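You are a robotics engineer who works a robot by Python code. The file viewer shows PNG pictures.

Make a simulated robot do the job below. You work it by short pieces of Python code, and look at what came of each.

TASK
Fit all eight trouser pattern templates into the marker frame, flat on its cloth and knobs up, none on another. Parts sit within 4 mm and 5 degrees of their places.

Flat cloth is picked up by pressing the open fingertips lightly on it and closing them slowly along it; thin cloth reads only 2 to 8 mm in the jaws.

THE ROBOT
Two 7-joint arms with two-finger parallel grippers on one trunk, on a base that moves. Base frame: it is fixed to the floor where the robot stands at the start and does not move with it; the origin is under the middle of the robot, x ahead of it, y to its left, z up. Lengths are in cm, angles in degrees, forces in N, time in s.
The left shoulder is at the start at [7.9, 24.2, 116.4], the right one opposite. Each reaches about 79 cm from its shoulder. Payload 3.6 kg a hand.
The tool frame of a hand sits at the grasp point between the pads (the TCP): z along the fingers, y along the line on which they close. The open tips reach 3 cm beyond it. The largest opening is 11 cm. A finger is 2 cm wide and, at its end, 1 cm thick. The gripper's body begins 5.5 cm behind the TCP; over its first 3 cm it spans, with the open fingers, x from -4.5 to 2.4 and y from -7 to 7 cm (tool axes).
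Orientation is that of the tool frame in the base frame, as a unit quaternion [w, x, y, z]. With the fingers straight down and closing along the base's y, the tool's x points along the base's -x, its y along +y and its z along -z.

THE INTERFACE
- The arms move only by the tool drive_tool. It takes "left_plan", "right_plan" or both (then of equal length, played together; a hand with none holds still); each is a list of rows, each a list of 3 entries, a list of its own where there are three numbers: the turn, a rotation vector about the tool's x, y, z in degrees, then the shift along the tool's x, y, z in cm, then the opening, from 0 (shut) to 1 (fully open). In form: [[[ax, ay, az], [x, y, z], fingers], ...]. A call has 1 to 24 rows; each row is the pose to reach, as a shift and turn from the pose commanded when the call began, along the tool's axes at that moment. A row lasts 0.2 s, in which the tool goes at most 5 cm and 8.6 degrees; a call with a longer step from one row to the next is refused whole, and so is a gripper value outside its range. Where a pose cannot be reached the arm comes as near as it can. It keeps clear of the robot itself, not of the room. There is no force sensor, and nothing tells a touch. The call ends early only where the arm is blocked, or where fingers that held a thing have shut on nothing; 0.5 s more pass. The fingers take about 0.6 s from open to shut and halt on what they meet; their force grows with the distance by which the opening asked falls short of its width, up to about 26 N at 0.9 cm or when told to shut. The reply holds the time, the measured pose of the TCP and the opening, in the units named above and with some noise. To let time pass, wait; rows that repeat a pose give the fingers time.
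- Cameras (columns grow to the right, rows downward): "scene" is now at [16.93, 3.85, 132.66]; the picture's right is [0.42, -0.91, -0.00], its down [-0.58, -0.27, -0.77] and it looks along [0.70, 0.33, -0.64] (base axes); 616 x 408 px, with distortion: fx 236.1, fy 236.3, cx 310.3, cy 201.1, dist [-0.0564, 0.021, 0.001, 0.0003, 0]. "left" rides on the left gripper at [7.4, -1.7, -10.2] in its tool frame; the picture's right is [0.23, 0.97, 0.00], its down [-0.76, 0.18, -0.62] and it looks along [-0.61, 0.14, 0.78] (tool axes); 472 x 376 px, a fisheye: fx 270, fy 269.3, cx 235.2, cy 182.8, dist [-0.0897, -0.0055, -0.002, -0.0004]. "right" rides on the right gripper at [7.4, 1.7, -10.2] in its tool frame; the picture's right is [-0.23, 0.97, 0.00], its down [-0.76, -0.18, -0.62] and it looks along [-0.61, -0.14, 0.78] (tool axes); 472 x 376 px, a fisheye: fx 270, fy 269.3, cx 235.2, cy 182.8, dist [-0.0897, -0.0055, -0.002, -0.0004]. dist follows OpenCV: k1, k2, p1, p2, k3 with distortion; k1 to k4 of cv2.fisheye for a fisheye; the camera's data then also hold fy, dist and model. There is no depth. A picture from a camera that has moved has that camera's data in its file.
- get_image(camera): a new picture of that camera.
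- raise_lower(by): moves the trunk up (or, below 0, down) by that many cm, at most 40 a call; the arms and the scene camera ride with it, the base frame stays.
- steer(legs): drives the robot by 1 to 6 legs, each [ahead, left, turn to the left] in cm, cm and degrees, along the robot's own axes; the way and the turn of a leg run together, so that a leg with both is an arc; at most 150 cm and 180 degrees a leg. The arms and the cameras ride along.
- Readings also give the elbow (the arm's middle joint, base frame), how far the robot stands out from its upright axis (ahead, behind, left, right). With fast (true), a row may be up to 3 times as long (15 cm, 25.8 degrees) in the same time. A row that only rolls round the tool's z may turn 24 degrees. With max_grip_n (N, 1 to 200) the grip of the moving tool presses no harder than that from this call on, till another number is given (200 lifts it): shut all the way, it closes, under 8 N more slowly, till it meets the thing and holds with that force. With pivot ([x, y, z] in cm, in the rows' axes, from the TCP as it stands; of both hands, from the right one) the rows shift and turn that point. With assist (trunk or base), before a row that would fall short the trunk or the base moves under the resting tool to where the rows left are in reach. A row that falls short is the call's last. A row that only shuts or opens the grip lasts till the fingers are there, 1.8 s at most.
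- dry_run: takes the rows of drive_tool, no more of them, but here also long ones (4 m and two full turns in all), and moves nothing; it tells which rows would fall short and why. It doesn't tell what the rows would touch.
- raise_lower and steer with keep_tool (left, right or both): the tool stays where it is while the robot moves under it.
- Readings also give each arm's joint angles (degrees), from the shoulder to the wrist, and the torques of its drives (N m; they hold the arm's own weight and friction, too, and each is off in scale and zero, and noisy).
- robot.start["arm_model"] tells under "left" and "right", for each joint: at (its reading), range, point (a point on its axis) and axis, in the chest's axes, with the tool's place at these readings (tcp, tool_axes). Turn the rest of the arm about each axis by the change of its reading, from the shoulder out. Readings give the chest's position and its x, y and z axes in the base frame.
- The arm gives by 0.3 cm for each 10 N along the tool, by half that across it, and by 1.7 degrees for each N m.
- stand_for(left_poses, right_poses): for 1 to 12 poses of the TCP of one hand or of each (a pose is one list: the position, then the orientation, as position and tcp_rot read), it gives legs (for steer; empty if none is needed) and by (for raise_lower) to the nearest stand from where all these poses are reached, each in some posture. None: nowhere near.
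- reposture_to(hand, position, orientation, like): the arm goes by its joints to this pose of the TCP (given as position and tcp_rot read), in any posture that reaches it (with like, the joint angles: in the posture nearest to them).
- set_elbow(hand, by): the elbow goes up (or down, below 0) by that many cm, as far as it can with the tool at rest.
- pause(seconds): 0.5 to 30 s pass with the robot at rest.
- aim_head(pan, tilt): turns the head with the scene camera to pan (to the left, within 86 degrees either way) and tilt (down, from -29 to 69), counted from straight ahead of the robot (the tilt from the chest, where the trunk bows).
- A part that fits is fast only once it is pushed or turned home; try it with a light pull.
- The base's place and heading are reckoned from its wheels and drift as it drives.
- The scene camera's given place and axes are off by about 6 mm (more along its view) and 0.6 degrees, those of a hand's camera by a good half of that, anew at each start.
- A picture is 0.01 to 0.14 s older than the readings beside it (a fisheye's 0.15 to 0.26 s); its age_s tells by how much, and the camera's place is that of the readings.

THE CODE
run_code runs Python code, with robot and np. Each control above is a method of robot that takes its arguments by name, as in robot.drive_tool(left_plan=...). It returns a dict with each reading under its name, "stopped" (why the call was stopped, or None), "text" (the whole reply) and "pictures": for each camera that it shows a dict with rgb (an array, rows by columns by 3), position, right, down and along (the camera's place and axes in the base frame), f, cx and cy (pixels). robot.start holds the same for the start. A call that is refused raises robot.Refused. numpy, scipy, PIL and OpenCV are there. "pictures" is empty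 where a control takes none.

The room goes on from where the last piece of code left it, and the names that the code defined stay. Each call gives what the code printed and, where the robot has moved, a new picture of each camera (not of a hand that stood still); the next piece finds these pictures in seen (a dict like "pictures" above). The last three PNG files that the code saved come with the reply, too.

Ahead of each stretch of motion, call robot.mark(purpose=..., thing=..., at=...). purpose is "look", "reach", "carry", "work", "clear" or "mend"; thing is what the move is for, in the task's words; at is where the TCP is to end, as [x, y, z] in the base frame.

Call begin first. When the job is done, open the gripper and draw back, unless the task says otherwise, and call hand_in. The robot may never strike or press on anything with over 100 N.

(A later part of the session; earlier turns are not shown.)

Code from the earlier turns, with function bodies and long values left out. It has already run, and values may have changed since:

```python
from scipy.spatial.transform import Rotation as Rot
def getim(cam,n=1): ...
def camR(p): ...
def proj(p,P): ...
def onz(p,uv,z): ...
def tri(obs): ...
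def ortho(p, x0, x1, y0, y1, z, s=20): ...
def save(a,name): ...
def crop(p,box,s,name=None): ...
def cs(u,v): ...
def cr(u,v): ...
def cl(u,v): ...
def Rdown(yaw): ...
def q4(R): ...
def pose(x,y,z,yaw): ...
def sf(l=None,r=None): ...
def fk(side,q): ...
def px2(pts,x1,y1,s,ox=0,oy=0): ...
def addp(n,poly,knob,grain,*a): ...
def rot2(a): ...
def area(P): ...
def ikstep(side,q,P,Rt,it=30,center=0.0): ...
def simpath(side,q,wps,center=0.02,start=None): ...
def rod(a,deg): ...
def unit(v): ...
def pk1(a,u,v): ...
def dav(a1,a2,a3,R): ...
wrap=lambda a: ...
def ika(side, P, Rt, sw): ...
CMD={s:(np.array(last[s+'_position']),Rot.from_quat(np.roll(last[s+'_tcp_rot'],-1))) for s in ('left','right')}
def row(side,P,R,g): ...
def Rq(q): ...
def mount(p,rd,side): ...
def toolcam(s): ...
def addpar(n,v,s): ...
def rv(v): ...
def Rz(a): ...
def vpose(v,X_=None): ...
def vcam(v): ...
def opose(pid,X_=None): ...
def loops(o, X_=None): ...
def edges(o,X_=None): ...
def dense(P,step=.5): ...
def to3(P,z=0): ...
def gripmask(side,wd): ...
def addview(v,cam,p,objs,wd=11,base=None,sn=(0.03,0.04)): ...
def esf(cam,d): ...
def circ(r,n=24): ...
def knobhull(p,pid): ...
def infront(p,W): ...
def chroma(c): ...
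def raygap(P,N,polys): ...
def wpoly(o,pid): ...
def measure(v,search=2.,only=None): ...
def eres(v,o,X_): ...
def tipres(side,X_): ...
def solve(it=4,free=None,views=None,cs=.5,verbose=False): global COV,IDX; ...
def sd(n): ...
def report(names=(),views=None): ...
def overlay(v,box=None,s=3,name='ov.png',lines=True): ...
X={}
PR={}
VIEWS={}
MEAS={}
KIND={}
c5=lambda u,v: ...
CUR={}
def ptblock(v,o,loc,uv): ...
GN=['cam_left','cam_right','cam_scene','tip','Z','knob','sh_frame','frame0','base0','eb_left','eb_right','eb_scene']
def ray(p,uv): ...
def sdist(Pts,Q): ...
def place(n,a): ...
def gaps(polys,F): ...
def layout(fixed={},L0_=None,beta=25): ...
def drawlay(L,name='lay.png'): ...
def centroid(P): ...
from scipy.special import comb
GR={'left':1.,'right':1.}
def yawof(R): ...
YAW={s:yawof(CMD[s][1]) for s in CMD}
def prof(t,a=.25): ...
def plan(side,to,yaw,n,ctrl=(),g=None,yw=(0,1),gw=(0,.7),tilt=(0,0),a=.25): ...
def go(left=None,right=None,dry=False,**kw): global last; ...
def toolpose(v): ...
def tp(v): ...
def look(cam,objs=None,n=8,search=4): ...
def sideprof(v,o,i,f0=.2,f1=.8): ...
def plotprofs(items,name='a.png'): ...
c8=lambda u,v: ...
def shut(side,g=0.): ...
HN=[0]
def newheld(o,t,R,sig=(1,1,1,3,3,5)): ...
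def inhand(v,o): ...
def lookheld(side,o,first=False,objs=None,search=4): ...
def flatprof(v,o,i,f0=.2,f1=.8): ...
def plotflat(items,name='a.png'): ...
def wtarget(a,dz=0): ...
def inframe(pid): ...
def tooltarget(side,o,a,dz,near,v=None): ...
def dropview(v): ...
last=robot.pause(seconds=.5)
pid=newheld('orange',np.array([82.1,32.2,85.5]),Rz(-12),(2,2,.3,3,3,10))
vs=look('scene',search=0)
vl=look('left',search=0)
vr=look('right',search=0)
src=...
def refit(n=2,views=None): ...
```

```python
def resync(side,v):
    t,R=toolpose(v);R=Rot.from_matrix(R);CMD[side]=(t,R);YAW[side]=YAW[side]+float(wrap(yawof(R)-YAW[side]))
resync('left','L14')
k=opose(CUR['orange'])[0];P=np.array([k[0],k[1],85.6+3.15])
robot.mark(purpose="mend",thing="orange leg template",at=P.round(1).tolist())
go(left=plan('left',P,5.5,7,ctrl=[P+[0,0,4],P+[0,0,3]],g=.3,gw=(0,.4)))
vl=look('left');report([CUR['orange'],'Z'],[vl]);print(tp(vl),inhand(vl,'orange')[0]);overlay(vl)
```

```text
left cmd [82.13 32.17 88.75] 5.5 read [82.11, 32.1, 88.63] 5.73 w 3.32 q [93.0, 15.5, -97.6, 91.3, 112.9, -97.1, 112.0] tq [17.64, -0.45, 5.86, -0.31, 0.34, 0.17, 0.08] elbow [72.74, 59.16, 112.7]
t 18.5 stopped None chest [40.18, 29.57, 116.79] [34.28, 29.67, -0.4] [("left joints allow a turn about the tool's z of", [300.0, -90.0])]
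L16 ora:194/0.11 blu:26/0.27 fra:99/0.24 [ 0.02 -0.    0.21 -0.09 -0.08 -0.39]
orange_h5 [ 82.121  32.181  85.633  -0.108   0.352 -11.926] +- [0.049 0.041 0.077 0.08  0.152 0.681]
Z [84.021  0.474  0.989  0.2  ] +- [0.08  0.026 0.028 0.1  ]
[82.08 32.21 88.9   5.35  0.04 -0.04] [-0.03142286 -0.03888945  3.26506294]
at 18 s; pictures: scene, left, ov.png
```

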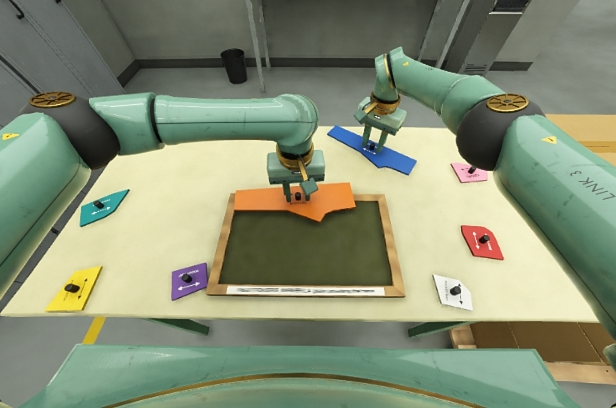

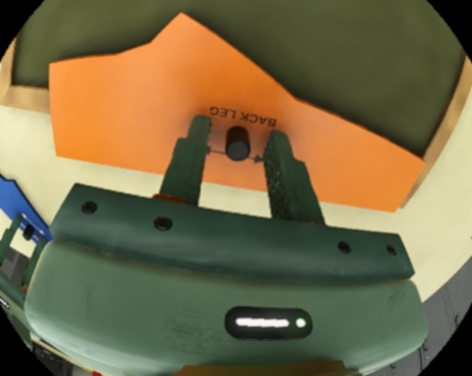

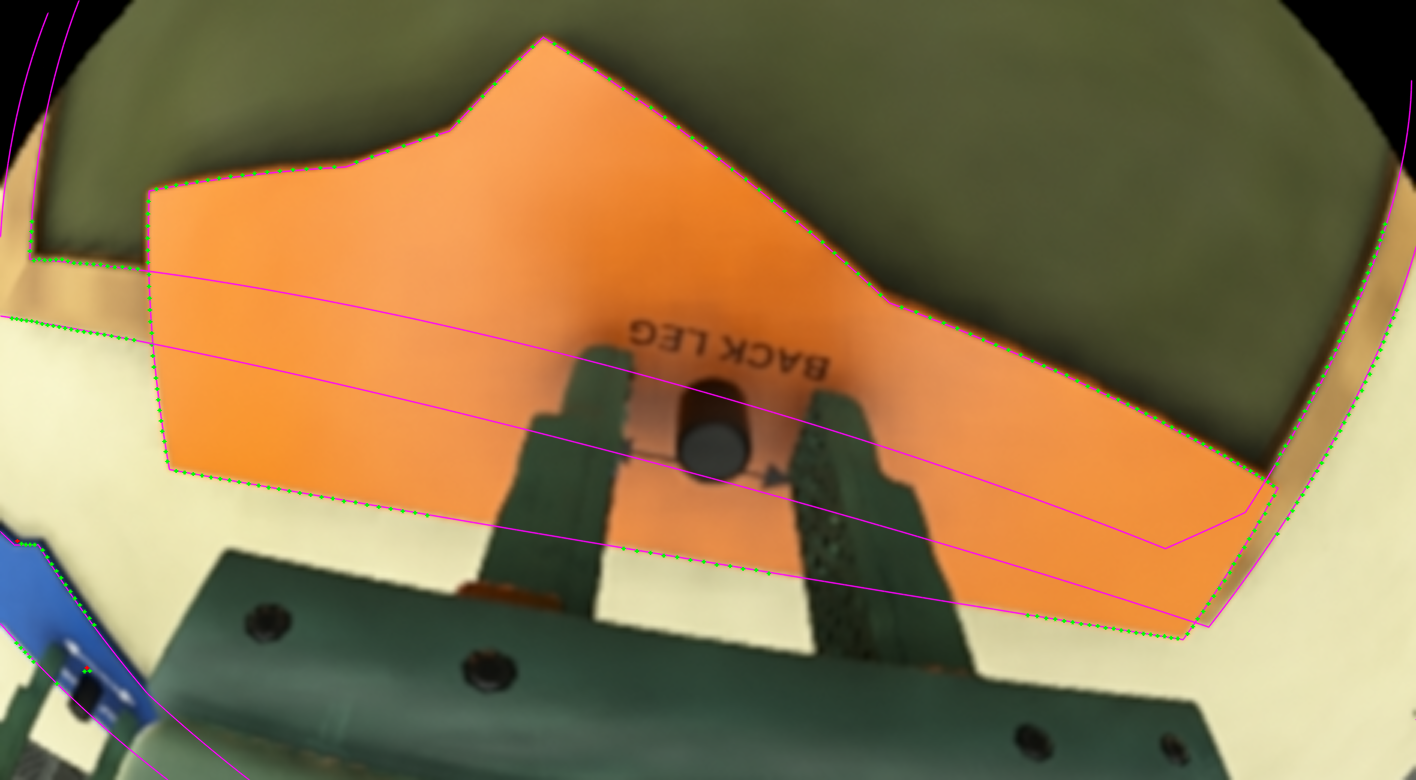

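```python
PR['vn_L16']=(np.zeros(6),np.array([.3]*3+[.4]*3))
go(left=shut('left'))
vl=lookheld('left','orange',True);overlay(vl)
```

```text
left cmd [82.13 32.17 88.75] 5.5 read [82.16, 32.08, 88.64] 5.73 w 1.34 q [93.0, 15.5, -97.5, 91.1, 113.0, -97.1, 111.9] tq [18.68, -0.52, 5.87, -0.52, -0.02, -0.12, 0.08] elbow [72.53, 59.24, 112.47]
t 19.4 stopped None chest [40.18, 29.56, 116.78] [34.28, 29.66, -0.4] [("left joints allow a turn about the tool's z of", [300.0, -90.0])]
L17 ora:196/0.09 blu:28/0.17 fra:97/0.27 [ 0.03  0.01  0.08 -0.17 -0.02 -0.09]
orange_h6 [ 82.135  32.21   85.634  -0.199   0.287 -12.026] +- [0.055 0.049 0.028 0.094 0.141 0.68 ]
tool [82.12 32.23 88.77  5.67 -0.08  0.04] in hand [-0.02 -0.02  3.13] [-17.69   0.21  -0.17]
at 19 s; pictures: scene, left, ov.png
```

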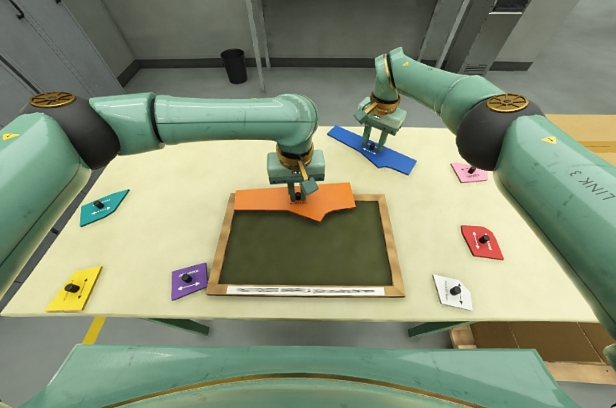

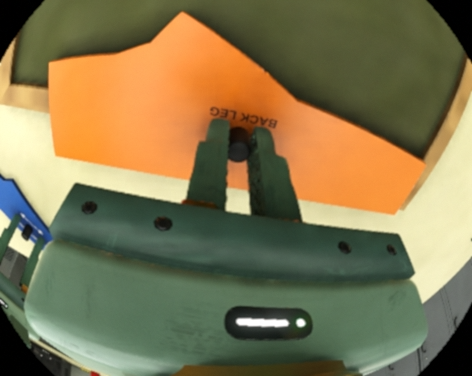

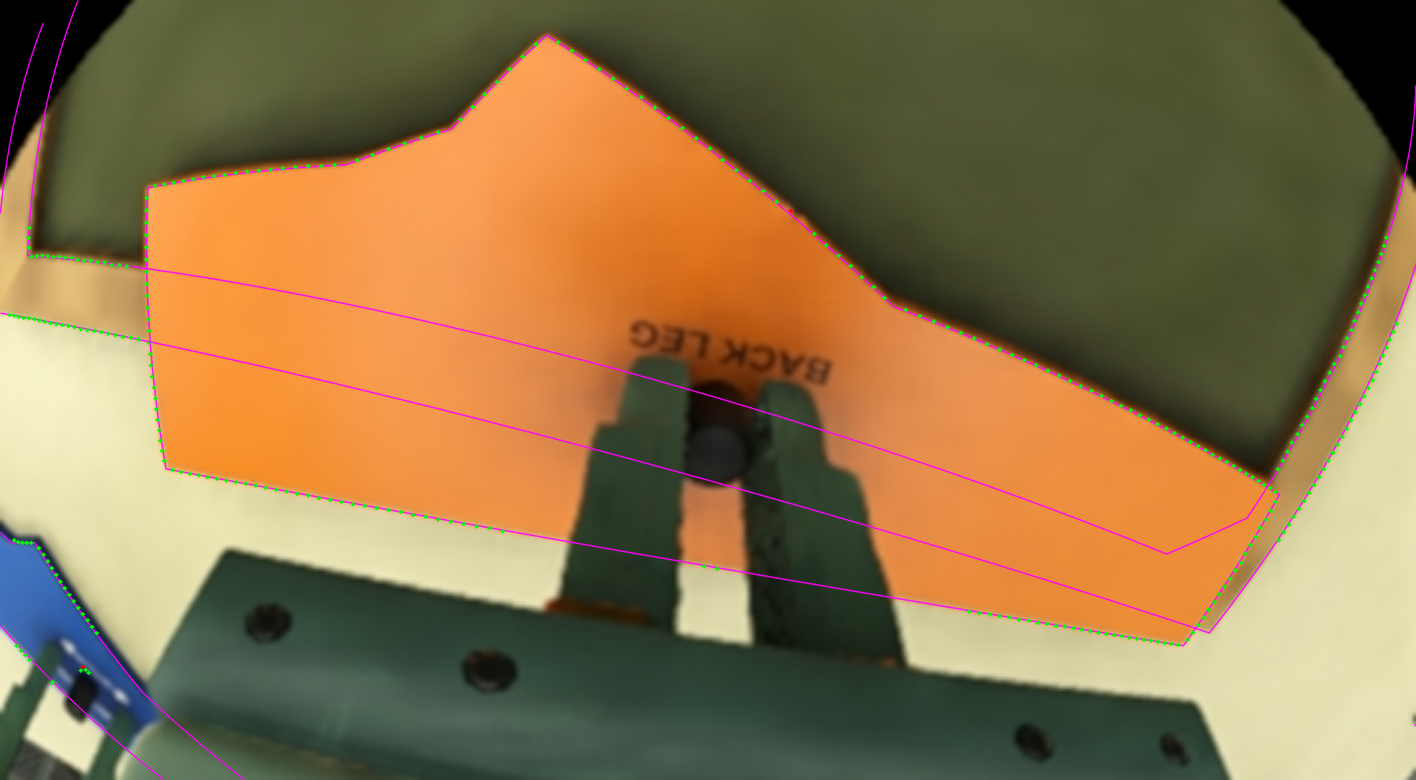

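```python
def hold(p,k=1): return p+[p[-1]]*k
LAY=layout();drawlay(LAY,None)
P,y,tl=tooltarget('left','orange',LAY['orange']+[-.4,.4,0],.4,0);print(P,y,tl)
c=CMD['left'][0]
robot.mark(purpose="carry",thing="orange leg template",at=P.round(1).tolist())
go(left=hold(plan('left',P,y,9,ctrl=[c+[0,0,1.2],P+[0,0,1.6],P+[0,0,1.6]],a=.4,yw=(0,.8))))
vl=lookheld('left','orange');print(inframe(CUR['orange']),LAY['orange']);report(GN,[vl]);overlay(vl)
```

```text
{'ora-fra': 0.1, 'ora-tea': 0.16, 'ora-yel': 0.14, 'ora-pin': 0.17, 'ora-red': 0.19, 'ora-whi': 0.19, 'blu-fra': 0.1, 'blu-tea': 0.18, 'blu-yel': 0.17, 'blu-pur': 0.18, 'blu-pin': 0.18, 'blu-red': 0.16, 'tea-fra': 0.13, 'tea-pur': 0.14, 'tea-pin': 0.15, 'yel-pin': 0.15, 'yel-red': 0.16, 'pur-fra': 0.12, 'red-fra': 0.12, 'red-whi': 0.14, 'whi-fra': 0.13}
[77.7603192  26.67223455 88.23389197] -0.03955285711870715 [ 0.09398948 -0.25366664]
left cmd [77.76 26.67 88.23] -0.04 read [77.77, 26.66, 88.03] -0.0 w 1.34 q [92.8, 7.4, -99.3, 93.0, 111.6, -96.4, 116.1] tq [18.86, -0.51, 7.16, -0.21, -0.09, 0.0, 0.09] elbow [73.11, 54.56, 112.24]
t 21.5 stopped None chest [40.2, 29.56, 116.78] [34.28, 29.67, -0.4] [("left joints allow a turn about the tool's z of", [310.0, -60.0])]
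L18 ora:192/0.08 blu:34/0.19 fra:214/0.19 [ 0.17 -0.07  0.1  -0.1   0.21  0.4 ]
orange_h7 [ 77.805  26.689  85.082   0.107   0.509 -17.282] +- [0.044 0.044 0.034 0.086 0.202 0.67 ]
tool [77.79 26.69 88.22  0.37  0.19 -0.02] in hand [-0.02 -0.01  3.14] [-17.66   0.48  -0.23]
[  5.75928358  -3.34403168 -17.16885218] [  6.1246297   -3.76291582 -17.65087152]
L18 ora:192/0.08 blu:34/0.19 fra:214/0.19 [ 0.17 -0.07  0.1  -0.1   0.21  0.4 ]
cam_left [-0.126  0.402 -0.296  0.233 -0.192  0.303] +- [0.022 0.032 0.047 0.078 0.07  0.069]
cam_right [-0.342  0.139  0.609  0.13  -0.04  -0.08 ] +- [0.027 0.036 0.047 0.102 0.09  0.074]
cam_scene [ 0.394  0.596 -1.311  0.105 -0.144 -0.432] +- [0.063 0.054 0.069 0.038 0.053 0.055]
tip [0.065 3.009 0.956] +- [0.016 0.043 0.009]
Z [84.015  0.474  0.99   0.2  ] +- [0.042 0.026 0.028 0.1  ]
knob [0.694 1.748 0.693] +- [0.009 0.022 0.01 ]
sh_frame [10.072 17.047  2.017  2.052  1.947] +- [0.015 0.021 0.07  0.07  0.009]
frame0 [72.052 30.044 -0.113] +- [0.042 0.039 0.067]
base0 [-0.175  0.283 -0.149] +- [0.067 0.075 0.047]
eb_left [ 0.185 -0.232] +- [0.03  0.066]
eb_right [ 0.035 -0.138] +- [0.027 0.056]
eb_scene [ 0.047 -0.189] +- [0.019 0.035]
at 22 s; pictures: scene, left, ov.png
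```

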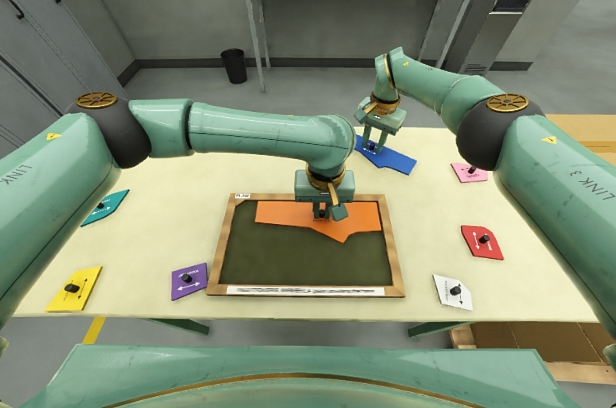

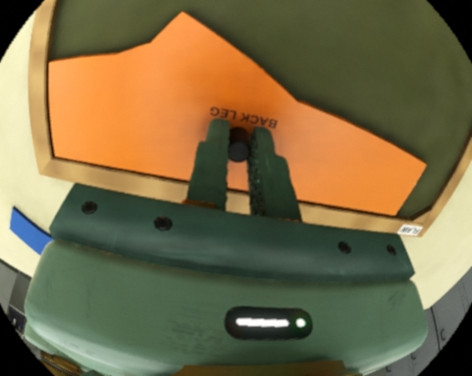

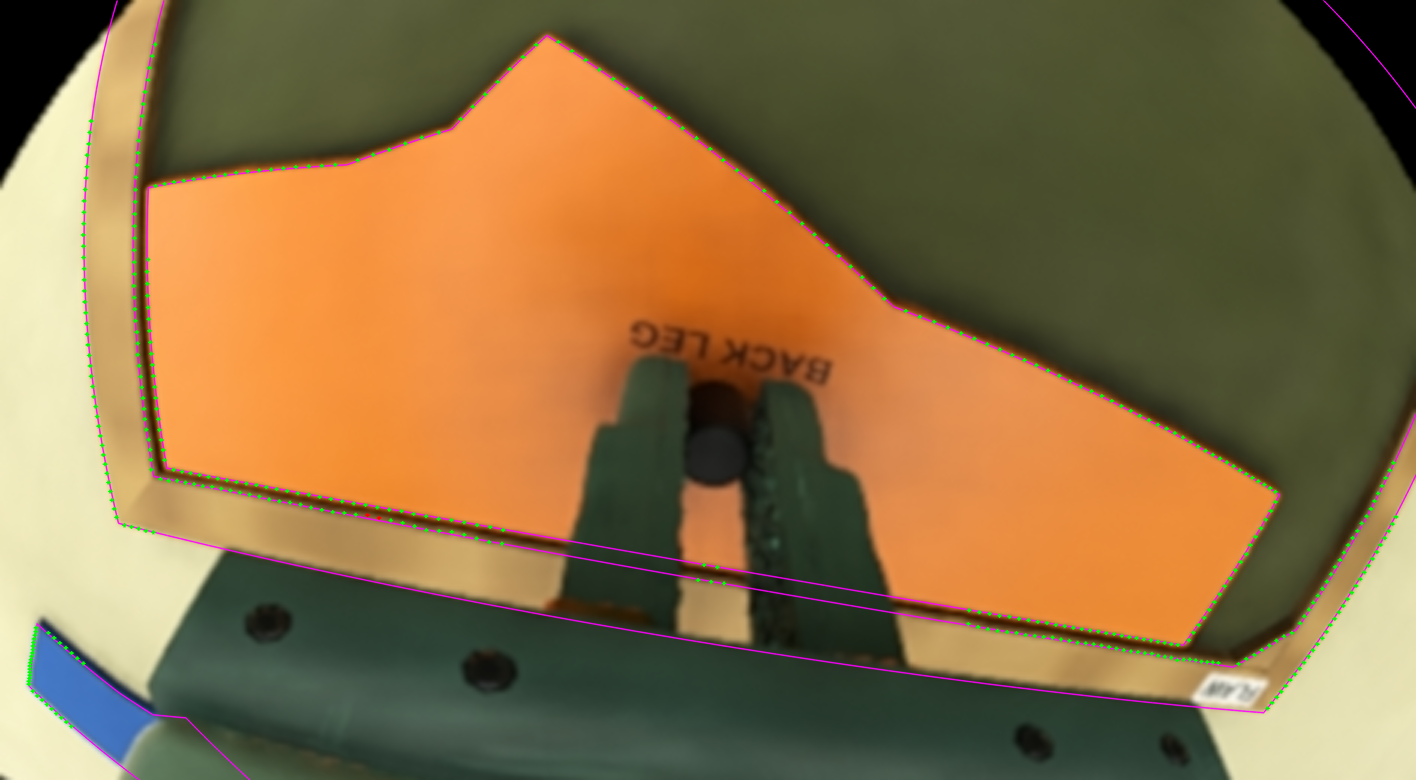

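```python
P,y,tl=tooltarget('left','orange',LAY['orange']+[.05,-.05,0],.02,0,vl);print(P,y,tl)
robot.mark(purpose="carry",thing="orange leg template",at=P.round(1).tolist())
go(left=hold(plan('left',P,y,3,ctrl=[P+[0,0,.3]],a=.4,yw=(0,.7),tilt=tl*.5)))
vl=lookheld('left','orange');print(inframe(CUR['orange']),LAY['orange']);overlay(vl);crop(VIEWS[vl]['p'],(0,0,472,260),3,'l.png')
```

```text
[78.14688601 26.20878264 87.86016189] -0.5213214589212498 [-0.11107517 -0.50775451]
left cmd [78.15 26.21 87.86] -0.52 read [78.14, 26.2, 88.1] -0.34 w 1.34 q [92.5, 6.4, -99.0, 91.0, 111.9, -96.5, 114.9] tq [18.35, -1.34, 6.6, -0.4, -0.69, 0.51, 0.07] elbow [73.14, 54.08, 112.26]
t 22.4 stopped None chest [40.17, 29.47, 116.87] [34.28, 29.67, -0.4] [("left joints allow a turn about the tool's z of", [300.0, -60.0])]
L19 ora:197/0.11 blu:32/0.17 fra:207/0.22 [-0.16  0.11  0.08 -0.02  0.03 -0.07]
orange_h8 [ 78.098  26.285  84.922  -0.132   0.473 -17.959] +- [0.043 0.042 0.032 0.085 0.19  0.664]
tool [78.08 26.3  88.05 -0.28  0.03 -0.02] in hand [-0.02 -0.01  3.13] [-17.69   0.41  -0.31]
[  6.03547896  -3.7312737  -17.8605596 ] [  6.1246297   -3.76291582 -17.65087152]
at 22 s; pictures: scene, left, ov.png, l.png
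```

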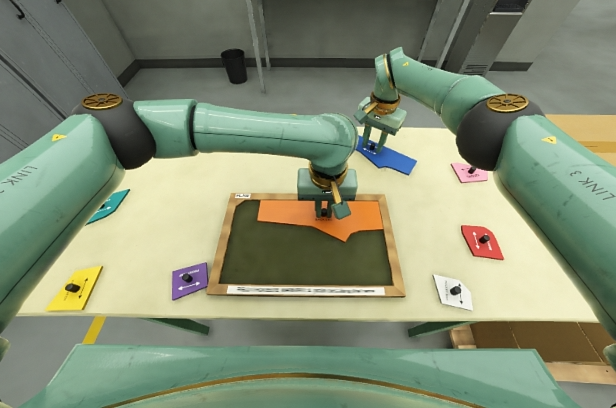

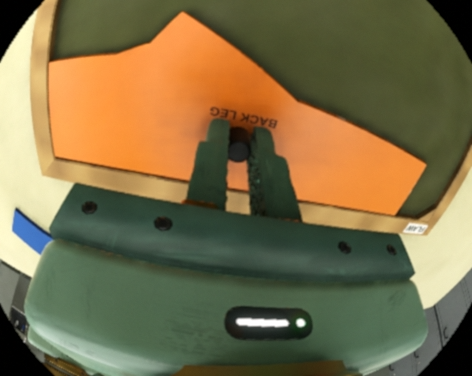

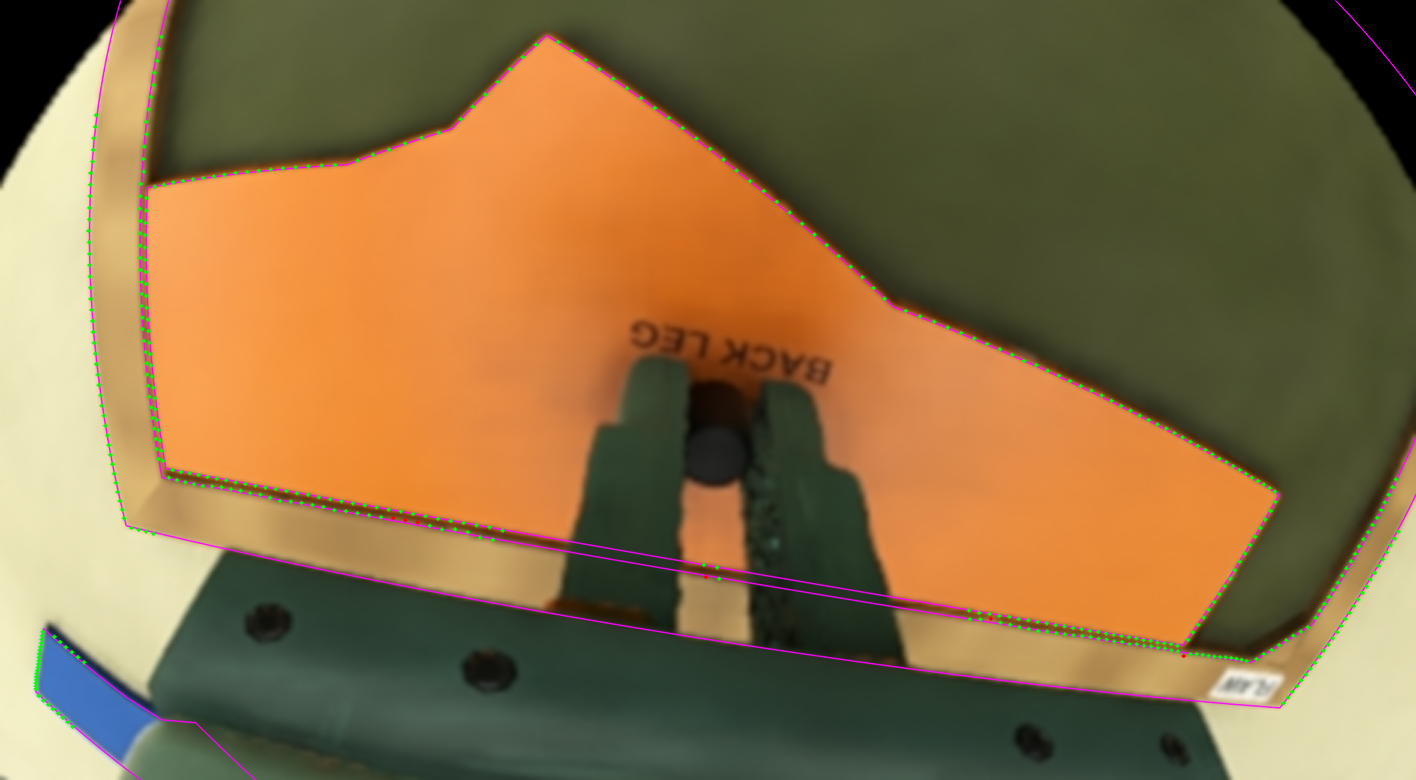

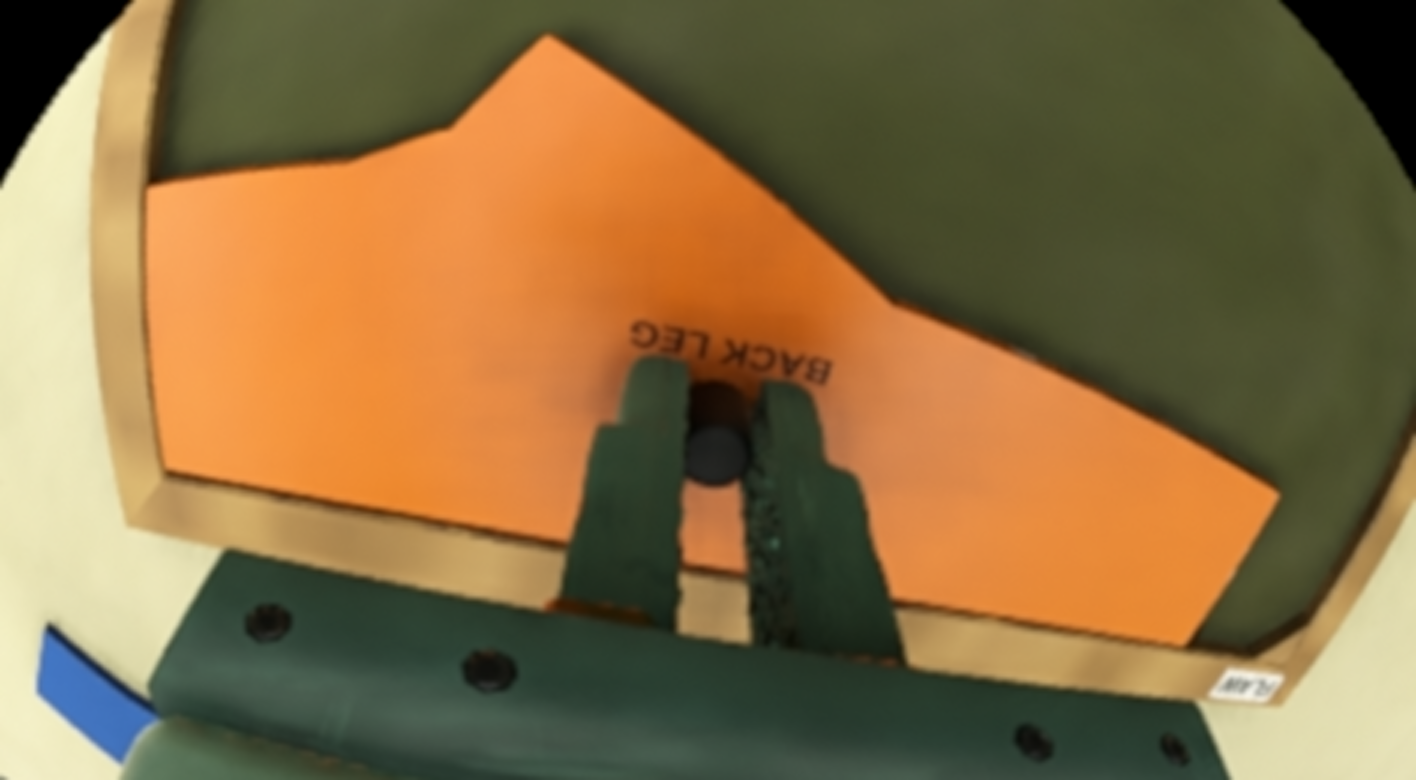

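```python
PR['Z']=(np.array([84,.48,1.0,.41]),np.array([3,.03,.05,.05]));X['Z'][3]=.41
P=CMD['left'][0]+[.1,-.02,.22]
robot.mark(purpose="carry",thing="orange leg template",at=P.round(1).tolist())
go(left=hold(plan('left',P,YAW['left']+.2,2,tilt=tl*.5)))
vl=lookheld('left','orange');print(inframe(CUR['orange']),LAY['orange']);crop(VIEWS[vl]['p'],(0,0,472,260),3,'l.png')
```

```text
left cmd [78.25 26.19 88.08] -0.32 read [78.23, 26.28, 88.11] -0.11 w 1.34 q [92.6, 6.4, -99.0, 91.0, 111.9, -96.5, 115.1] tq [20.05, -1.68, 7.45, -0.91, -0.58, 0.29, 0.01] elbow [73.14, 54.08, 112.26]
t 23.1 stopped None chest [40.21, 29.44, 116.85] [34.28, 29.67, -0.4] [("left joints allow a turn about the tool's z of", [300.0, -60.0])]
L20 ora:197/0.14 blu:32/0.19 fra:208/0.19 [-0.05  0.04 -0.03 -0.14  0.07 -0.21]
orange_h9 [ 78.15   26.28   84.934  -0.112   0.262 -17.931] +- [0.041 0.041 0.031 0.085 0.191 0.658]
tool [78.13 26.3  88.06 -0.23  0.06 -0.12] in hand [-0.01 -0.02  3.12] [-17.7    0.31  -0.28]
[  6.08310941  -3.73336473 -17.84075971] [  6.1246297   -3.76291582 -17.65087152]
at 23 s; pictures: scene, l.png
```

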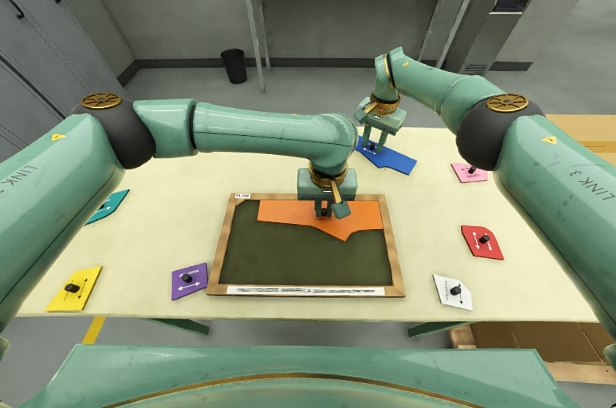

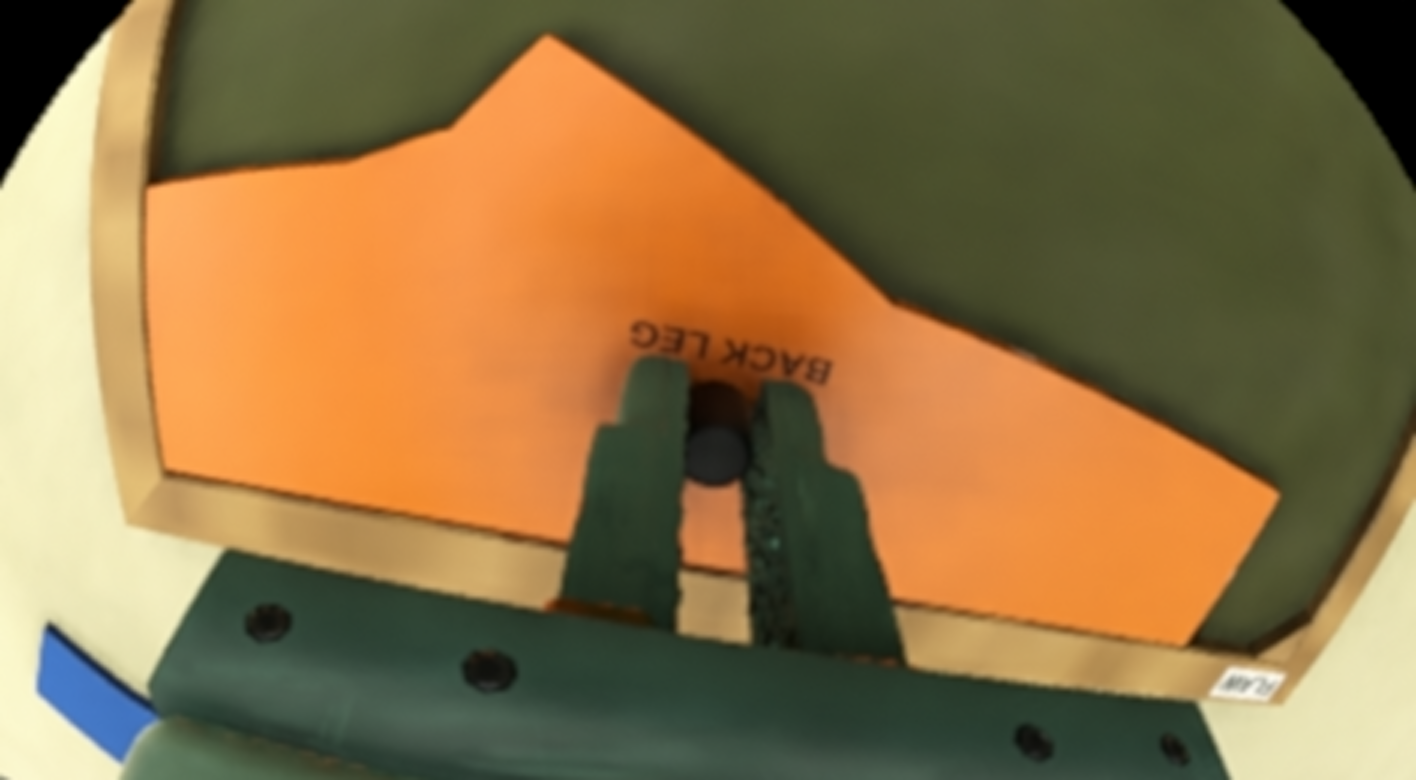

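```python
plotflat([(vl,'orange',0,.02,.12),(vl,'orange',0,.2,.3),(vl,'orange',0,.51,.54),(vl,'orange',0,.68,.78),(vl,'orange',0,.88,.98),(vl,'orange',1,.1,.3),(vl,'orange',1,.7,.9),(vl,'frame',1,.42,.52),(vl,'frame',6,.3,.5),('L18','frame',0,.7,.8),('L19','frame',0,.7,.8),(vl,'frame',0,.7,.8)])
save(np.vstack([np.hstack([crop(VIEWS[v]['p'],(25,30,105,90),7) for v in('L18','L19','L20')]),np.hstack([crop(VIEWS[v]['p'],(30,125,110,185),7) for v in('L18','L19','L20')])]),'b.png')
report(GN,[vl])
```

```text
L20 ora:197/0.14 blu:32/0.19 fra:208/0.19 [-0.05  0.04 -0.03 -0.14  0.07 -0.21]
cam_left [-0.115  0.409 -0.299  0.263 -0.227  0.299] +- [0.021 0.03  0.044 0.068 0.065 0.065]
cam_right [-0.343  0.135  0.615  0.116 -0.034 -0.091] +- [0.027 0.036 0.046 0.101 0.089 0.074]
cam_scene [ 0.425  0.581 -1.299  0.104 -0.161 -0.452] +- [0.06  0.053 0.068 0.038 0.052 0.055]
tip [0.065 3.011 0.956] +- [0.016 0.042 0.009]
Z [84.005  0.481  0.998  0.41 ] +- [0.04  0.026 0.028 0.05 ]
knob [0.694 1.747 0.693] +- [0.009 0.022 0.01 ]
sh_frame [10.076 17.052  1.998  2.029  1.941] +- [0.015 0.021 0.053 0.053 0.009]
frame0 [72.073 30.023 -0.091] +- [0.039 0.035 0.066]
base0 [-0.165  0.257 -0.147] +- [0.066 0.074 0.046]
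eb_left [ 0.204 -0.229] +- [0.028 0.066]
eb_right [ 0.05  -0.136] +- [0.027 0.056]
eb_scene [ 0.057 -0.187] +- [0.018 0.035]
at 23 s; pictures: a.png, b.png
```

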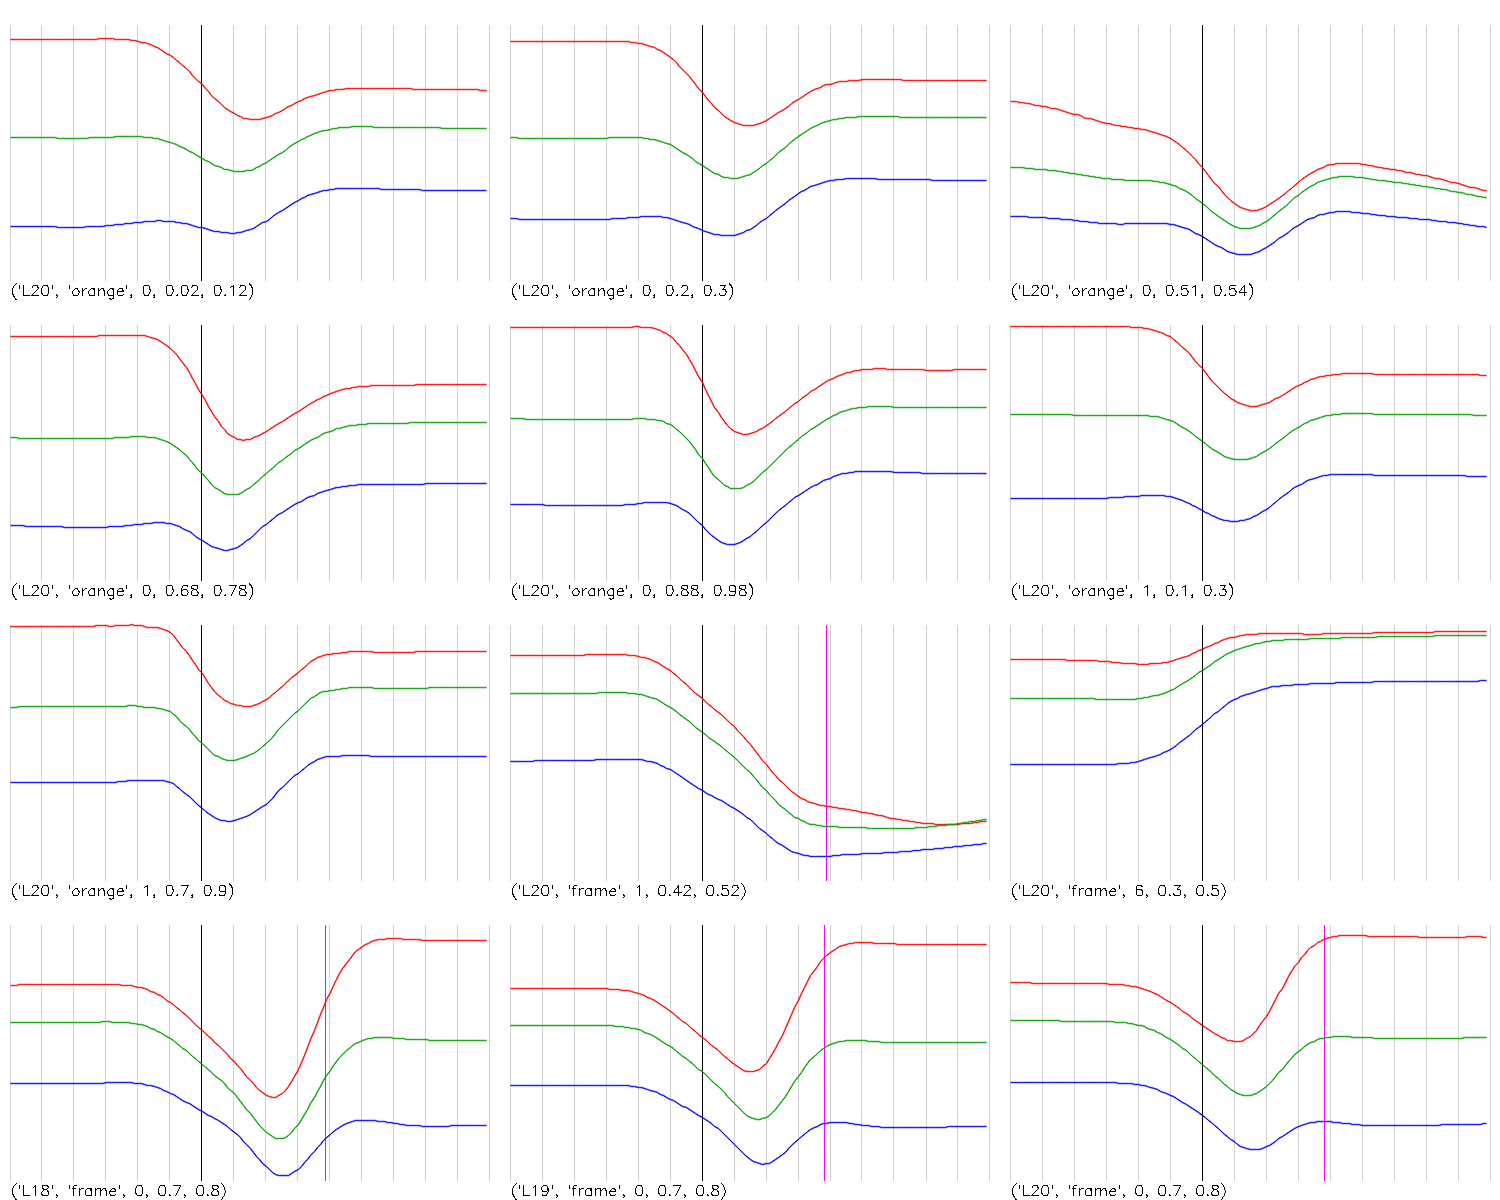

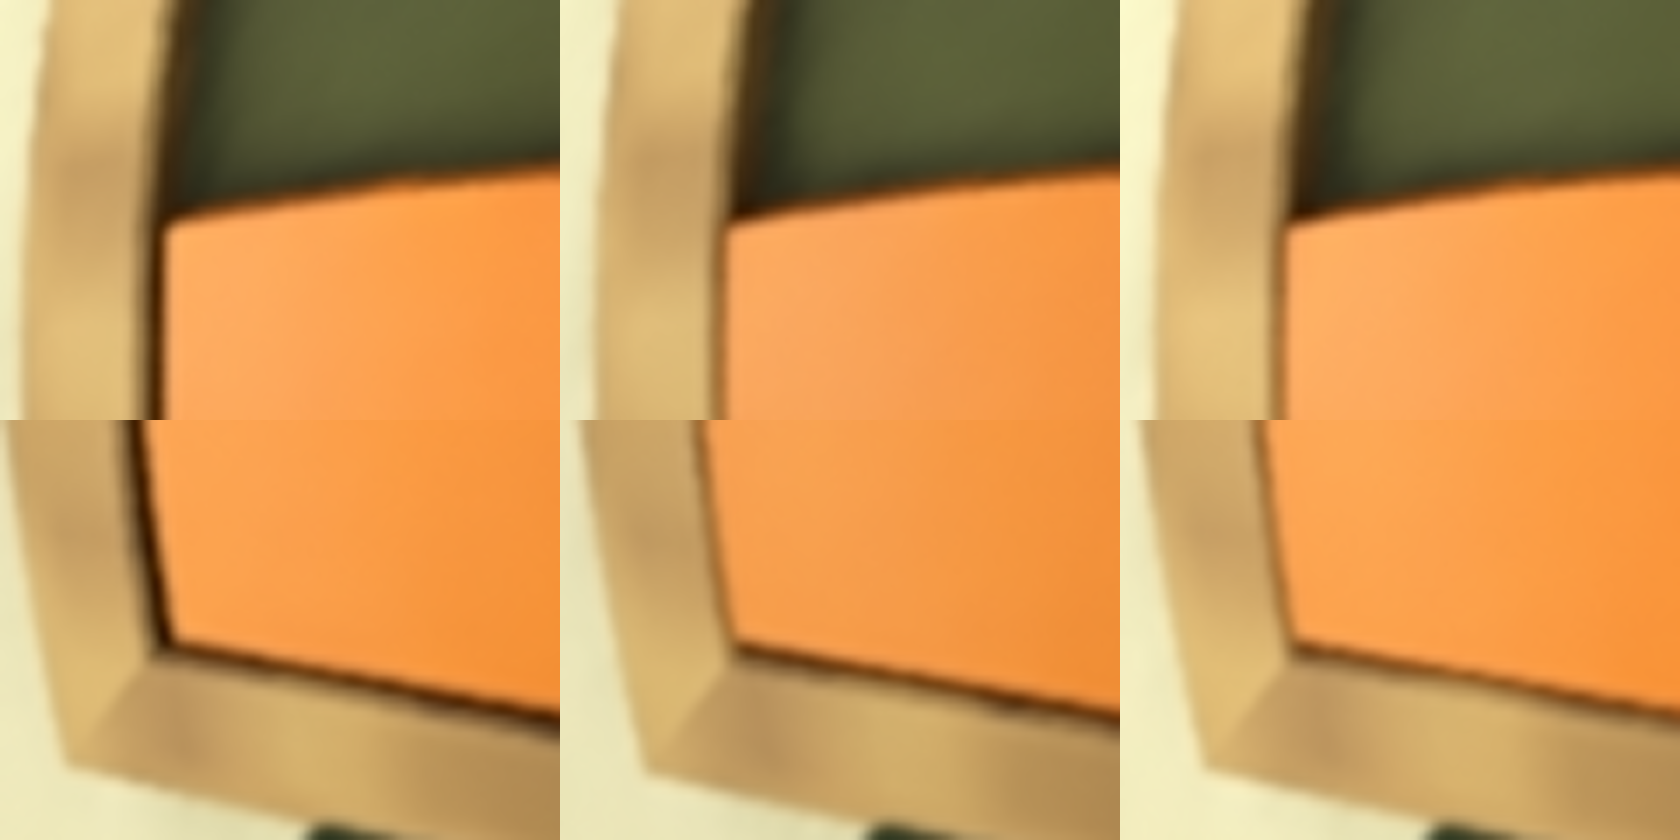

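```python
def plan(side,to,yaw,n,ctrl=(),g=None,yw=(0,1),gw=(0,.7),tilt=(0,0),a=.3,pw=(0,1),ya=.15):
    P0_,R0_=CMD[side];cp=np.array([P0_,*ctrl,to],float);k=len(cp)-1;u=np.linspace(0,1,600)
    Bz=sum(comb(k,i)*(u**i*(1-u)**(k-i))[:,None]*cp[i] for i in range(k+1))
    s=np.r_[0,np.cumsum(np.linalg.norm(np.diff(Bz,axis=0),axis=1)+1e-9)];t=np.arange(1,n+1)/n
    P=np.array([np.interp(prof((t-pw[0])/(pw[1]-pw[0]),a)*s[-1],s,Bz[:,i]) for i in range(3)]).T
    fy=prof((t-yw[0])/(yw[1]-yw[0]),ya);t0=(R0_*Rdown(YAW[side]).inv()).as_rotvec(degrees=True);t1=np.array([*tilt,0.])
    g=GR[side] if g is None else g;fg=np.clip((t-gw[0])/(gw[1]-gw[0]),0,1)
    return [(P[i],Rot.from_rotvec(t0+(t1-t0)*fy[i],degrees=True)*Rdown(YAW[side]+(yaw-YAW[side])*fy[i]),GR[side]+(g-GR[side])*fg[i],YAW[side]+(yaw-YAW[side])*fy[i]) for i in range(n)]
def placed(o):
    a=X[CUR[o]];HN[0]+=1;pid='%s_in%d'%(o,HN[0]);addpar(pid,[a[0],a[1],a[-1]],[.5,.5,2]);KIND[pid]='in';CUR[o]=pid
robot.mark(purpose="reach",thing="blue leg template",at=[100.8,11.7,87.6])
pr=plan('right',CMD['right'][0]+[0,0,-.18],YAW['right'],1);pr=pr+[(pr[0][0],pr[0][1],0.,pr[0][3])]
go(left=shut('left',.28)*2,right=pr)
placed('orange');vl=look('left',{o:p for o,p in CUR.items() if o!='blue'});vr=lookheld('right','blue',True)
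report(['Z',CUR['orange']],[vl]);print(inframe(CUR['orange']),tp(vl))
save(np.vstack([overlay(vl,name=None),overlay(vr,name=None)]),'ov.png')
```

```text
left cmd [78.25 26.19 88.08] -0.32 read [78.37, 26.05, 88.05] -0.11 w 3.1 q [92.5, 6.3, -99.0, 90.7, 112.0, -96.5, 114.9] tq [18.23, -0.36, 6.48, -0.13, -0.11, 0.04, 0.1] elbow [73.47, 54.06, 112.2]
right cmd [100.82  11.67  87.54] -35.2 read [100.74, 11.81, 87.65] -35.06 w 1.29 q [93.5, 4.6, -107.7, 23.7, -103.1, 92.3, -154.1] tq [21.84, 0.67, 2.87, -0.61, 0.03, 0.1, -0.08] elbow [73.09, 5.49, 112.13]
t 23.8 stopped None chest [40.16, 29.48, 116.91] [34.29, 29.66, -0.4] [("left joints allow a turn about the tool's z of", [300.0, -60.0]), ("right joints allow a turn about the tool's z of", [330.0, -20.0])]
R22 blu:180/0.11 pin:71/0.09 [ 0.05 -0.05  0.01 -0.01  0.02  0.08]
blue_h11 [100.756  11.854  84.493  -0.032  -0.034   0.851] +- [0.072 0.076 0.028 0.105 0.148 0.732]
tool [100.8   11.84  87.67 -35.17   0.08   0.09] in hand [ 0.03 -0.01  3.18] [36.02 -0.12 -0.12]
L21 ora:214/0.15 fra:204/0.25 [-0.09 -0.05  0.04  0.06  0.02  0.11]
Z [84.008  0.481  0.997  0.443] +- [0.038 0.026 0.028 0.019]
orange_in10 [ 78.177  26.257 -17.754] +- [0.039 0.036 0.625]
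[  6.1055566   -3.76364846 -17.65097578] [78.28 26.15 88.07 -0.12  0.18 -0.06]
at 24 s; pictures: scene, right, left, ov.png
```

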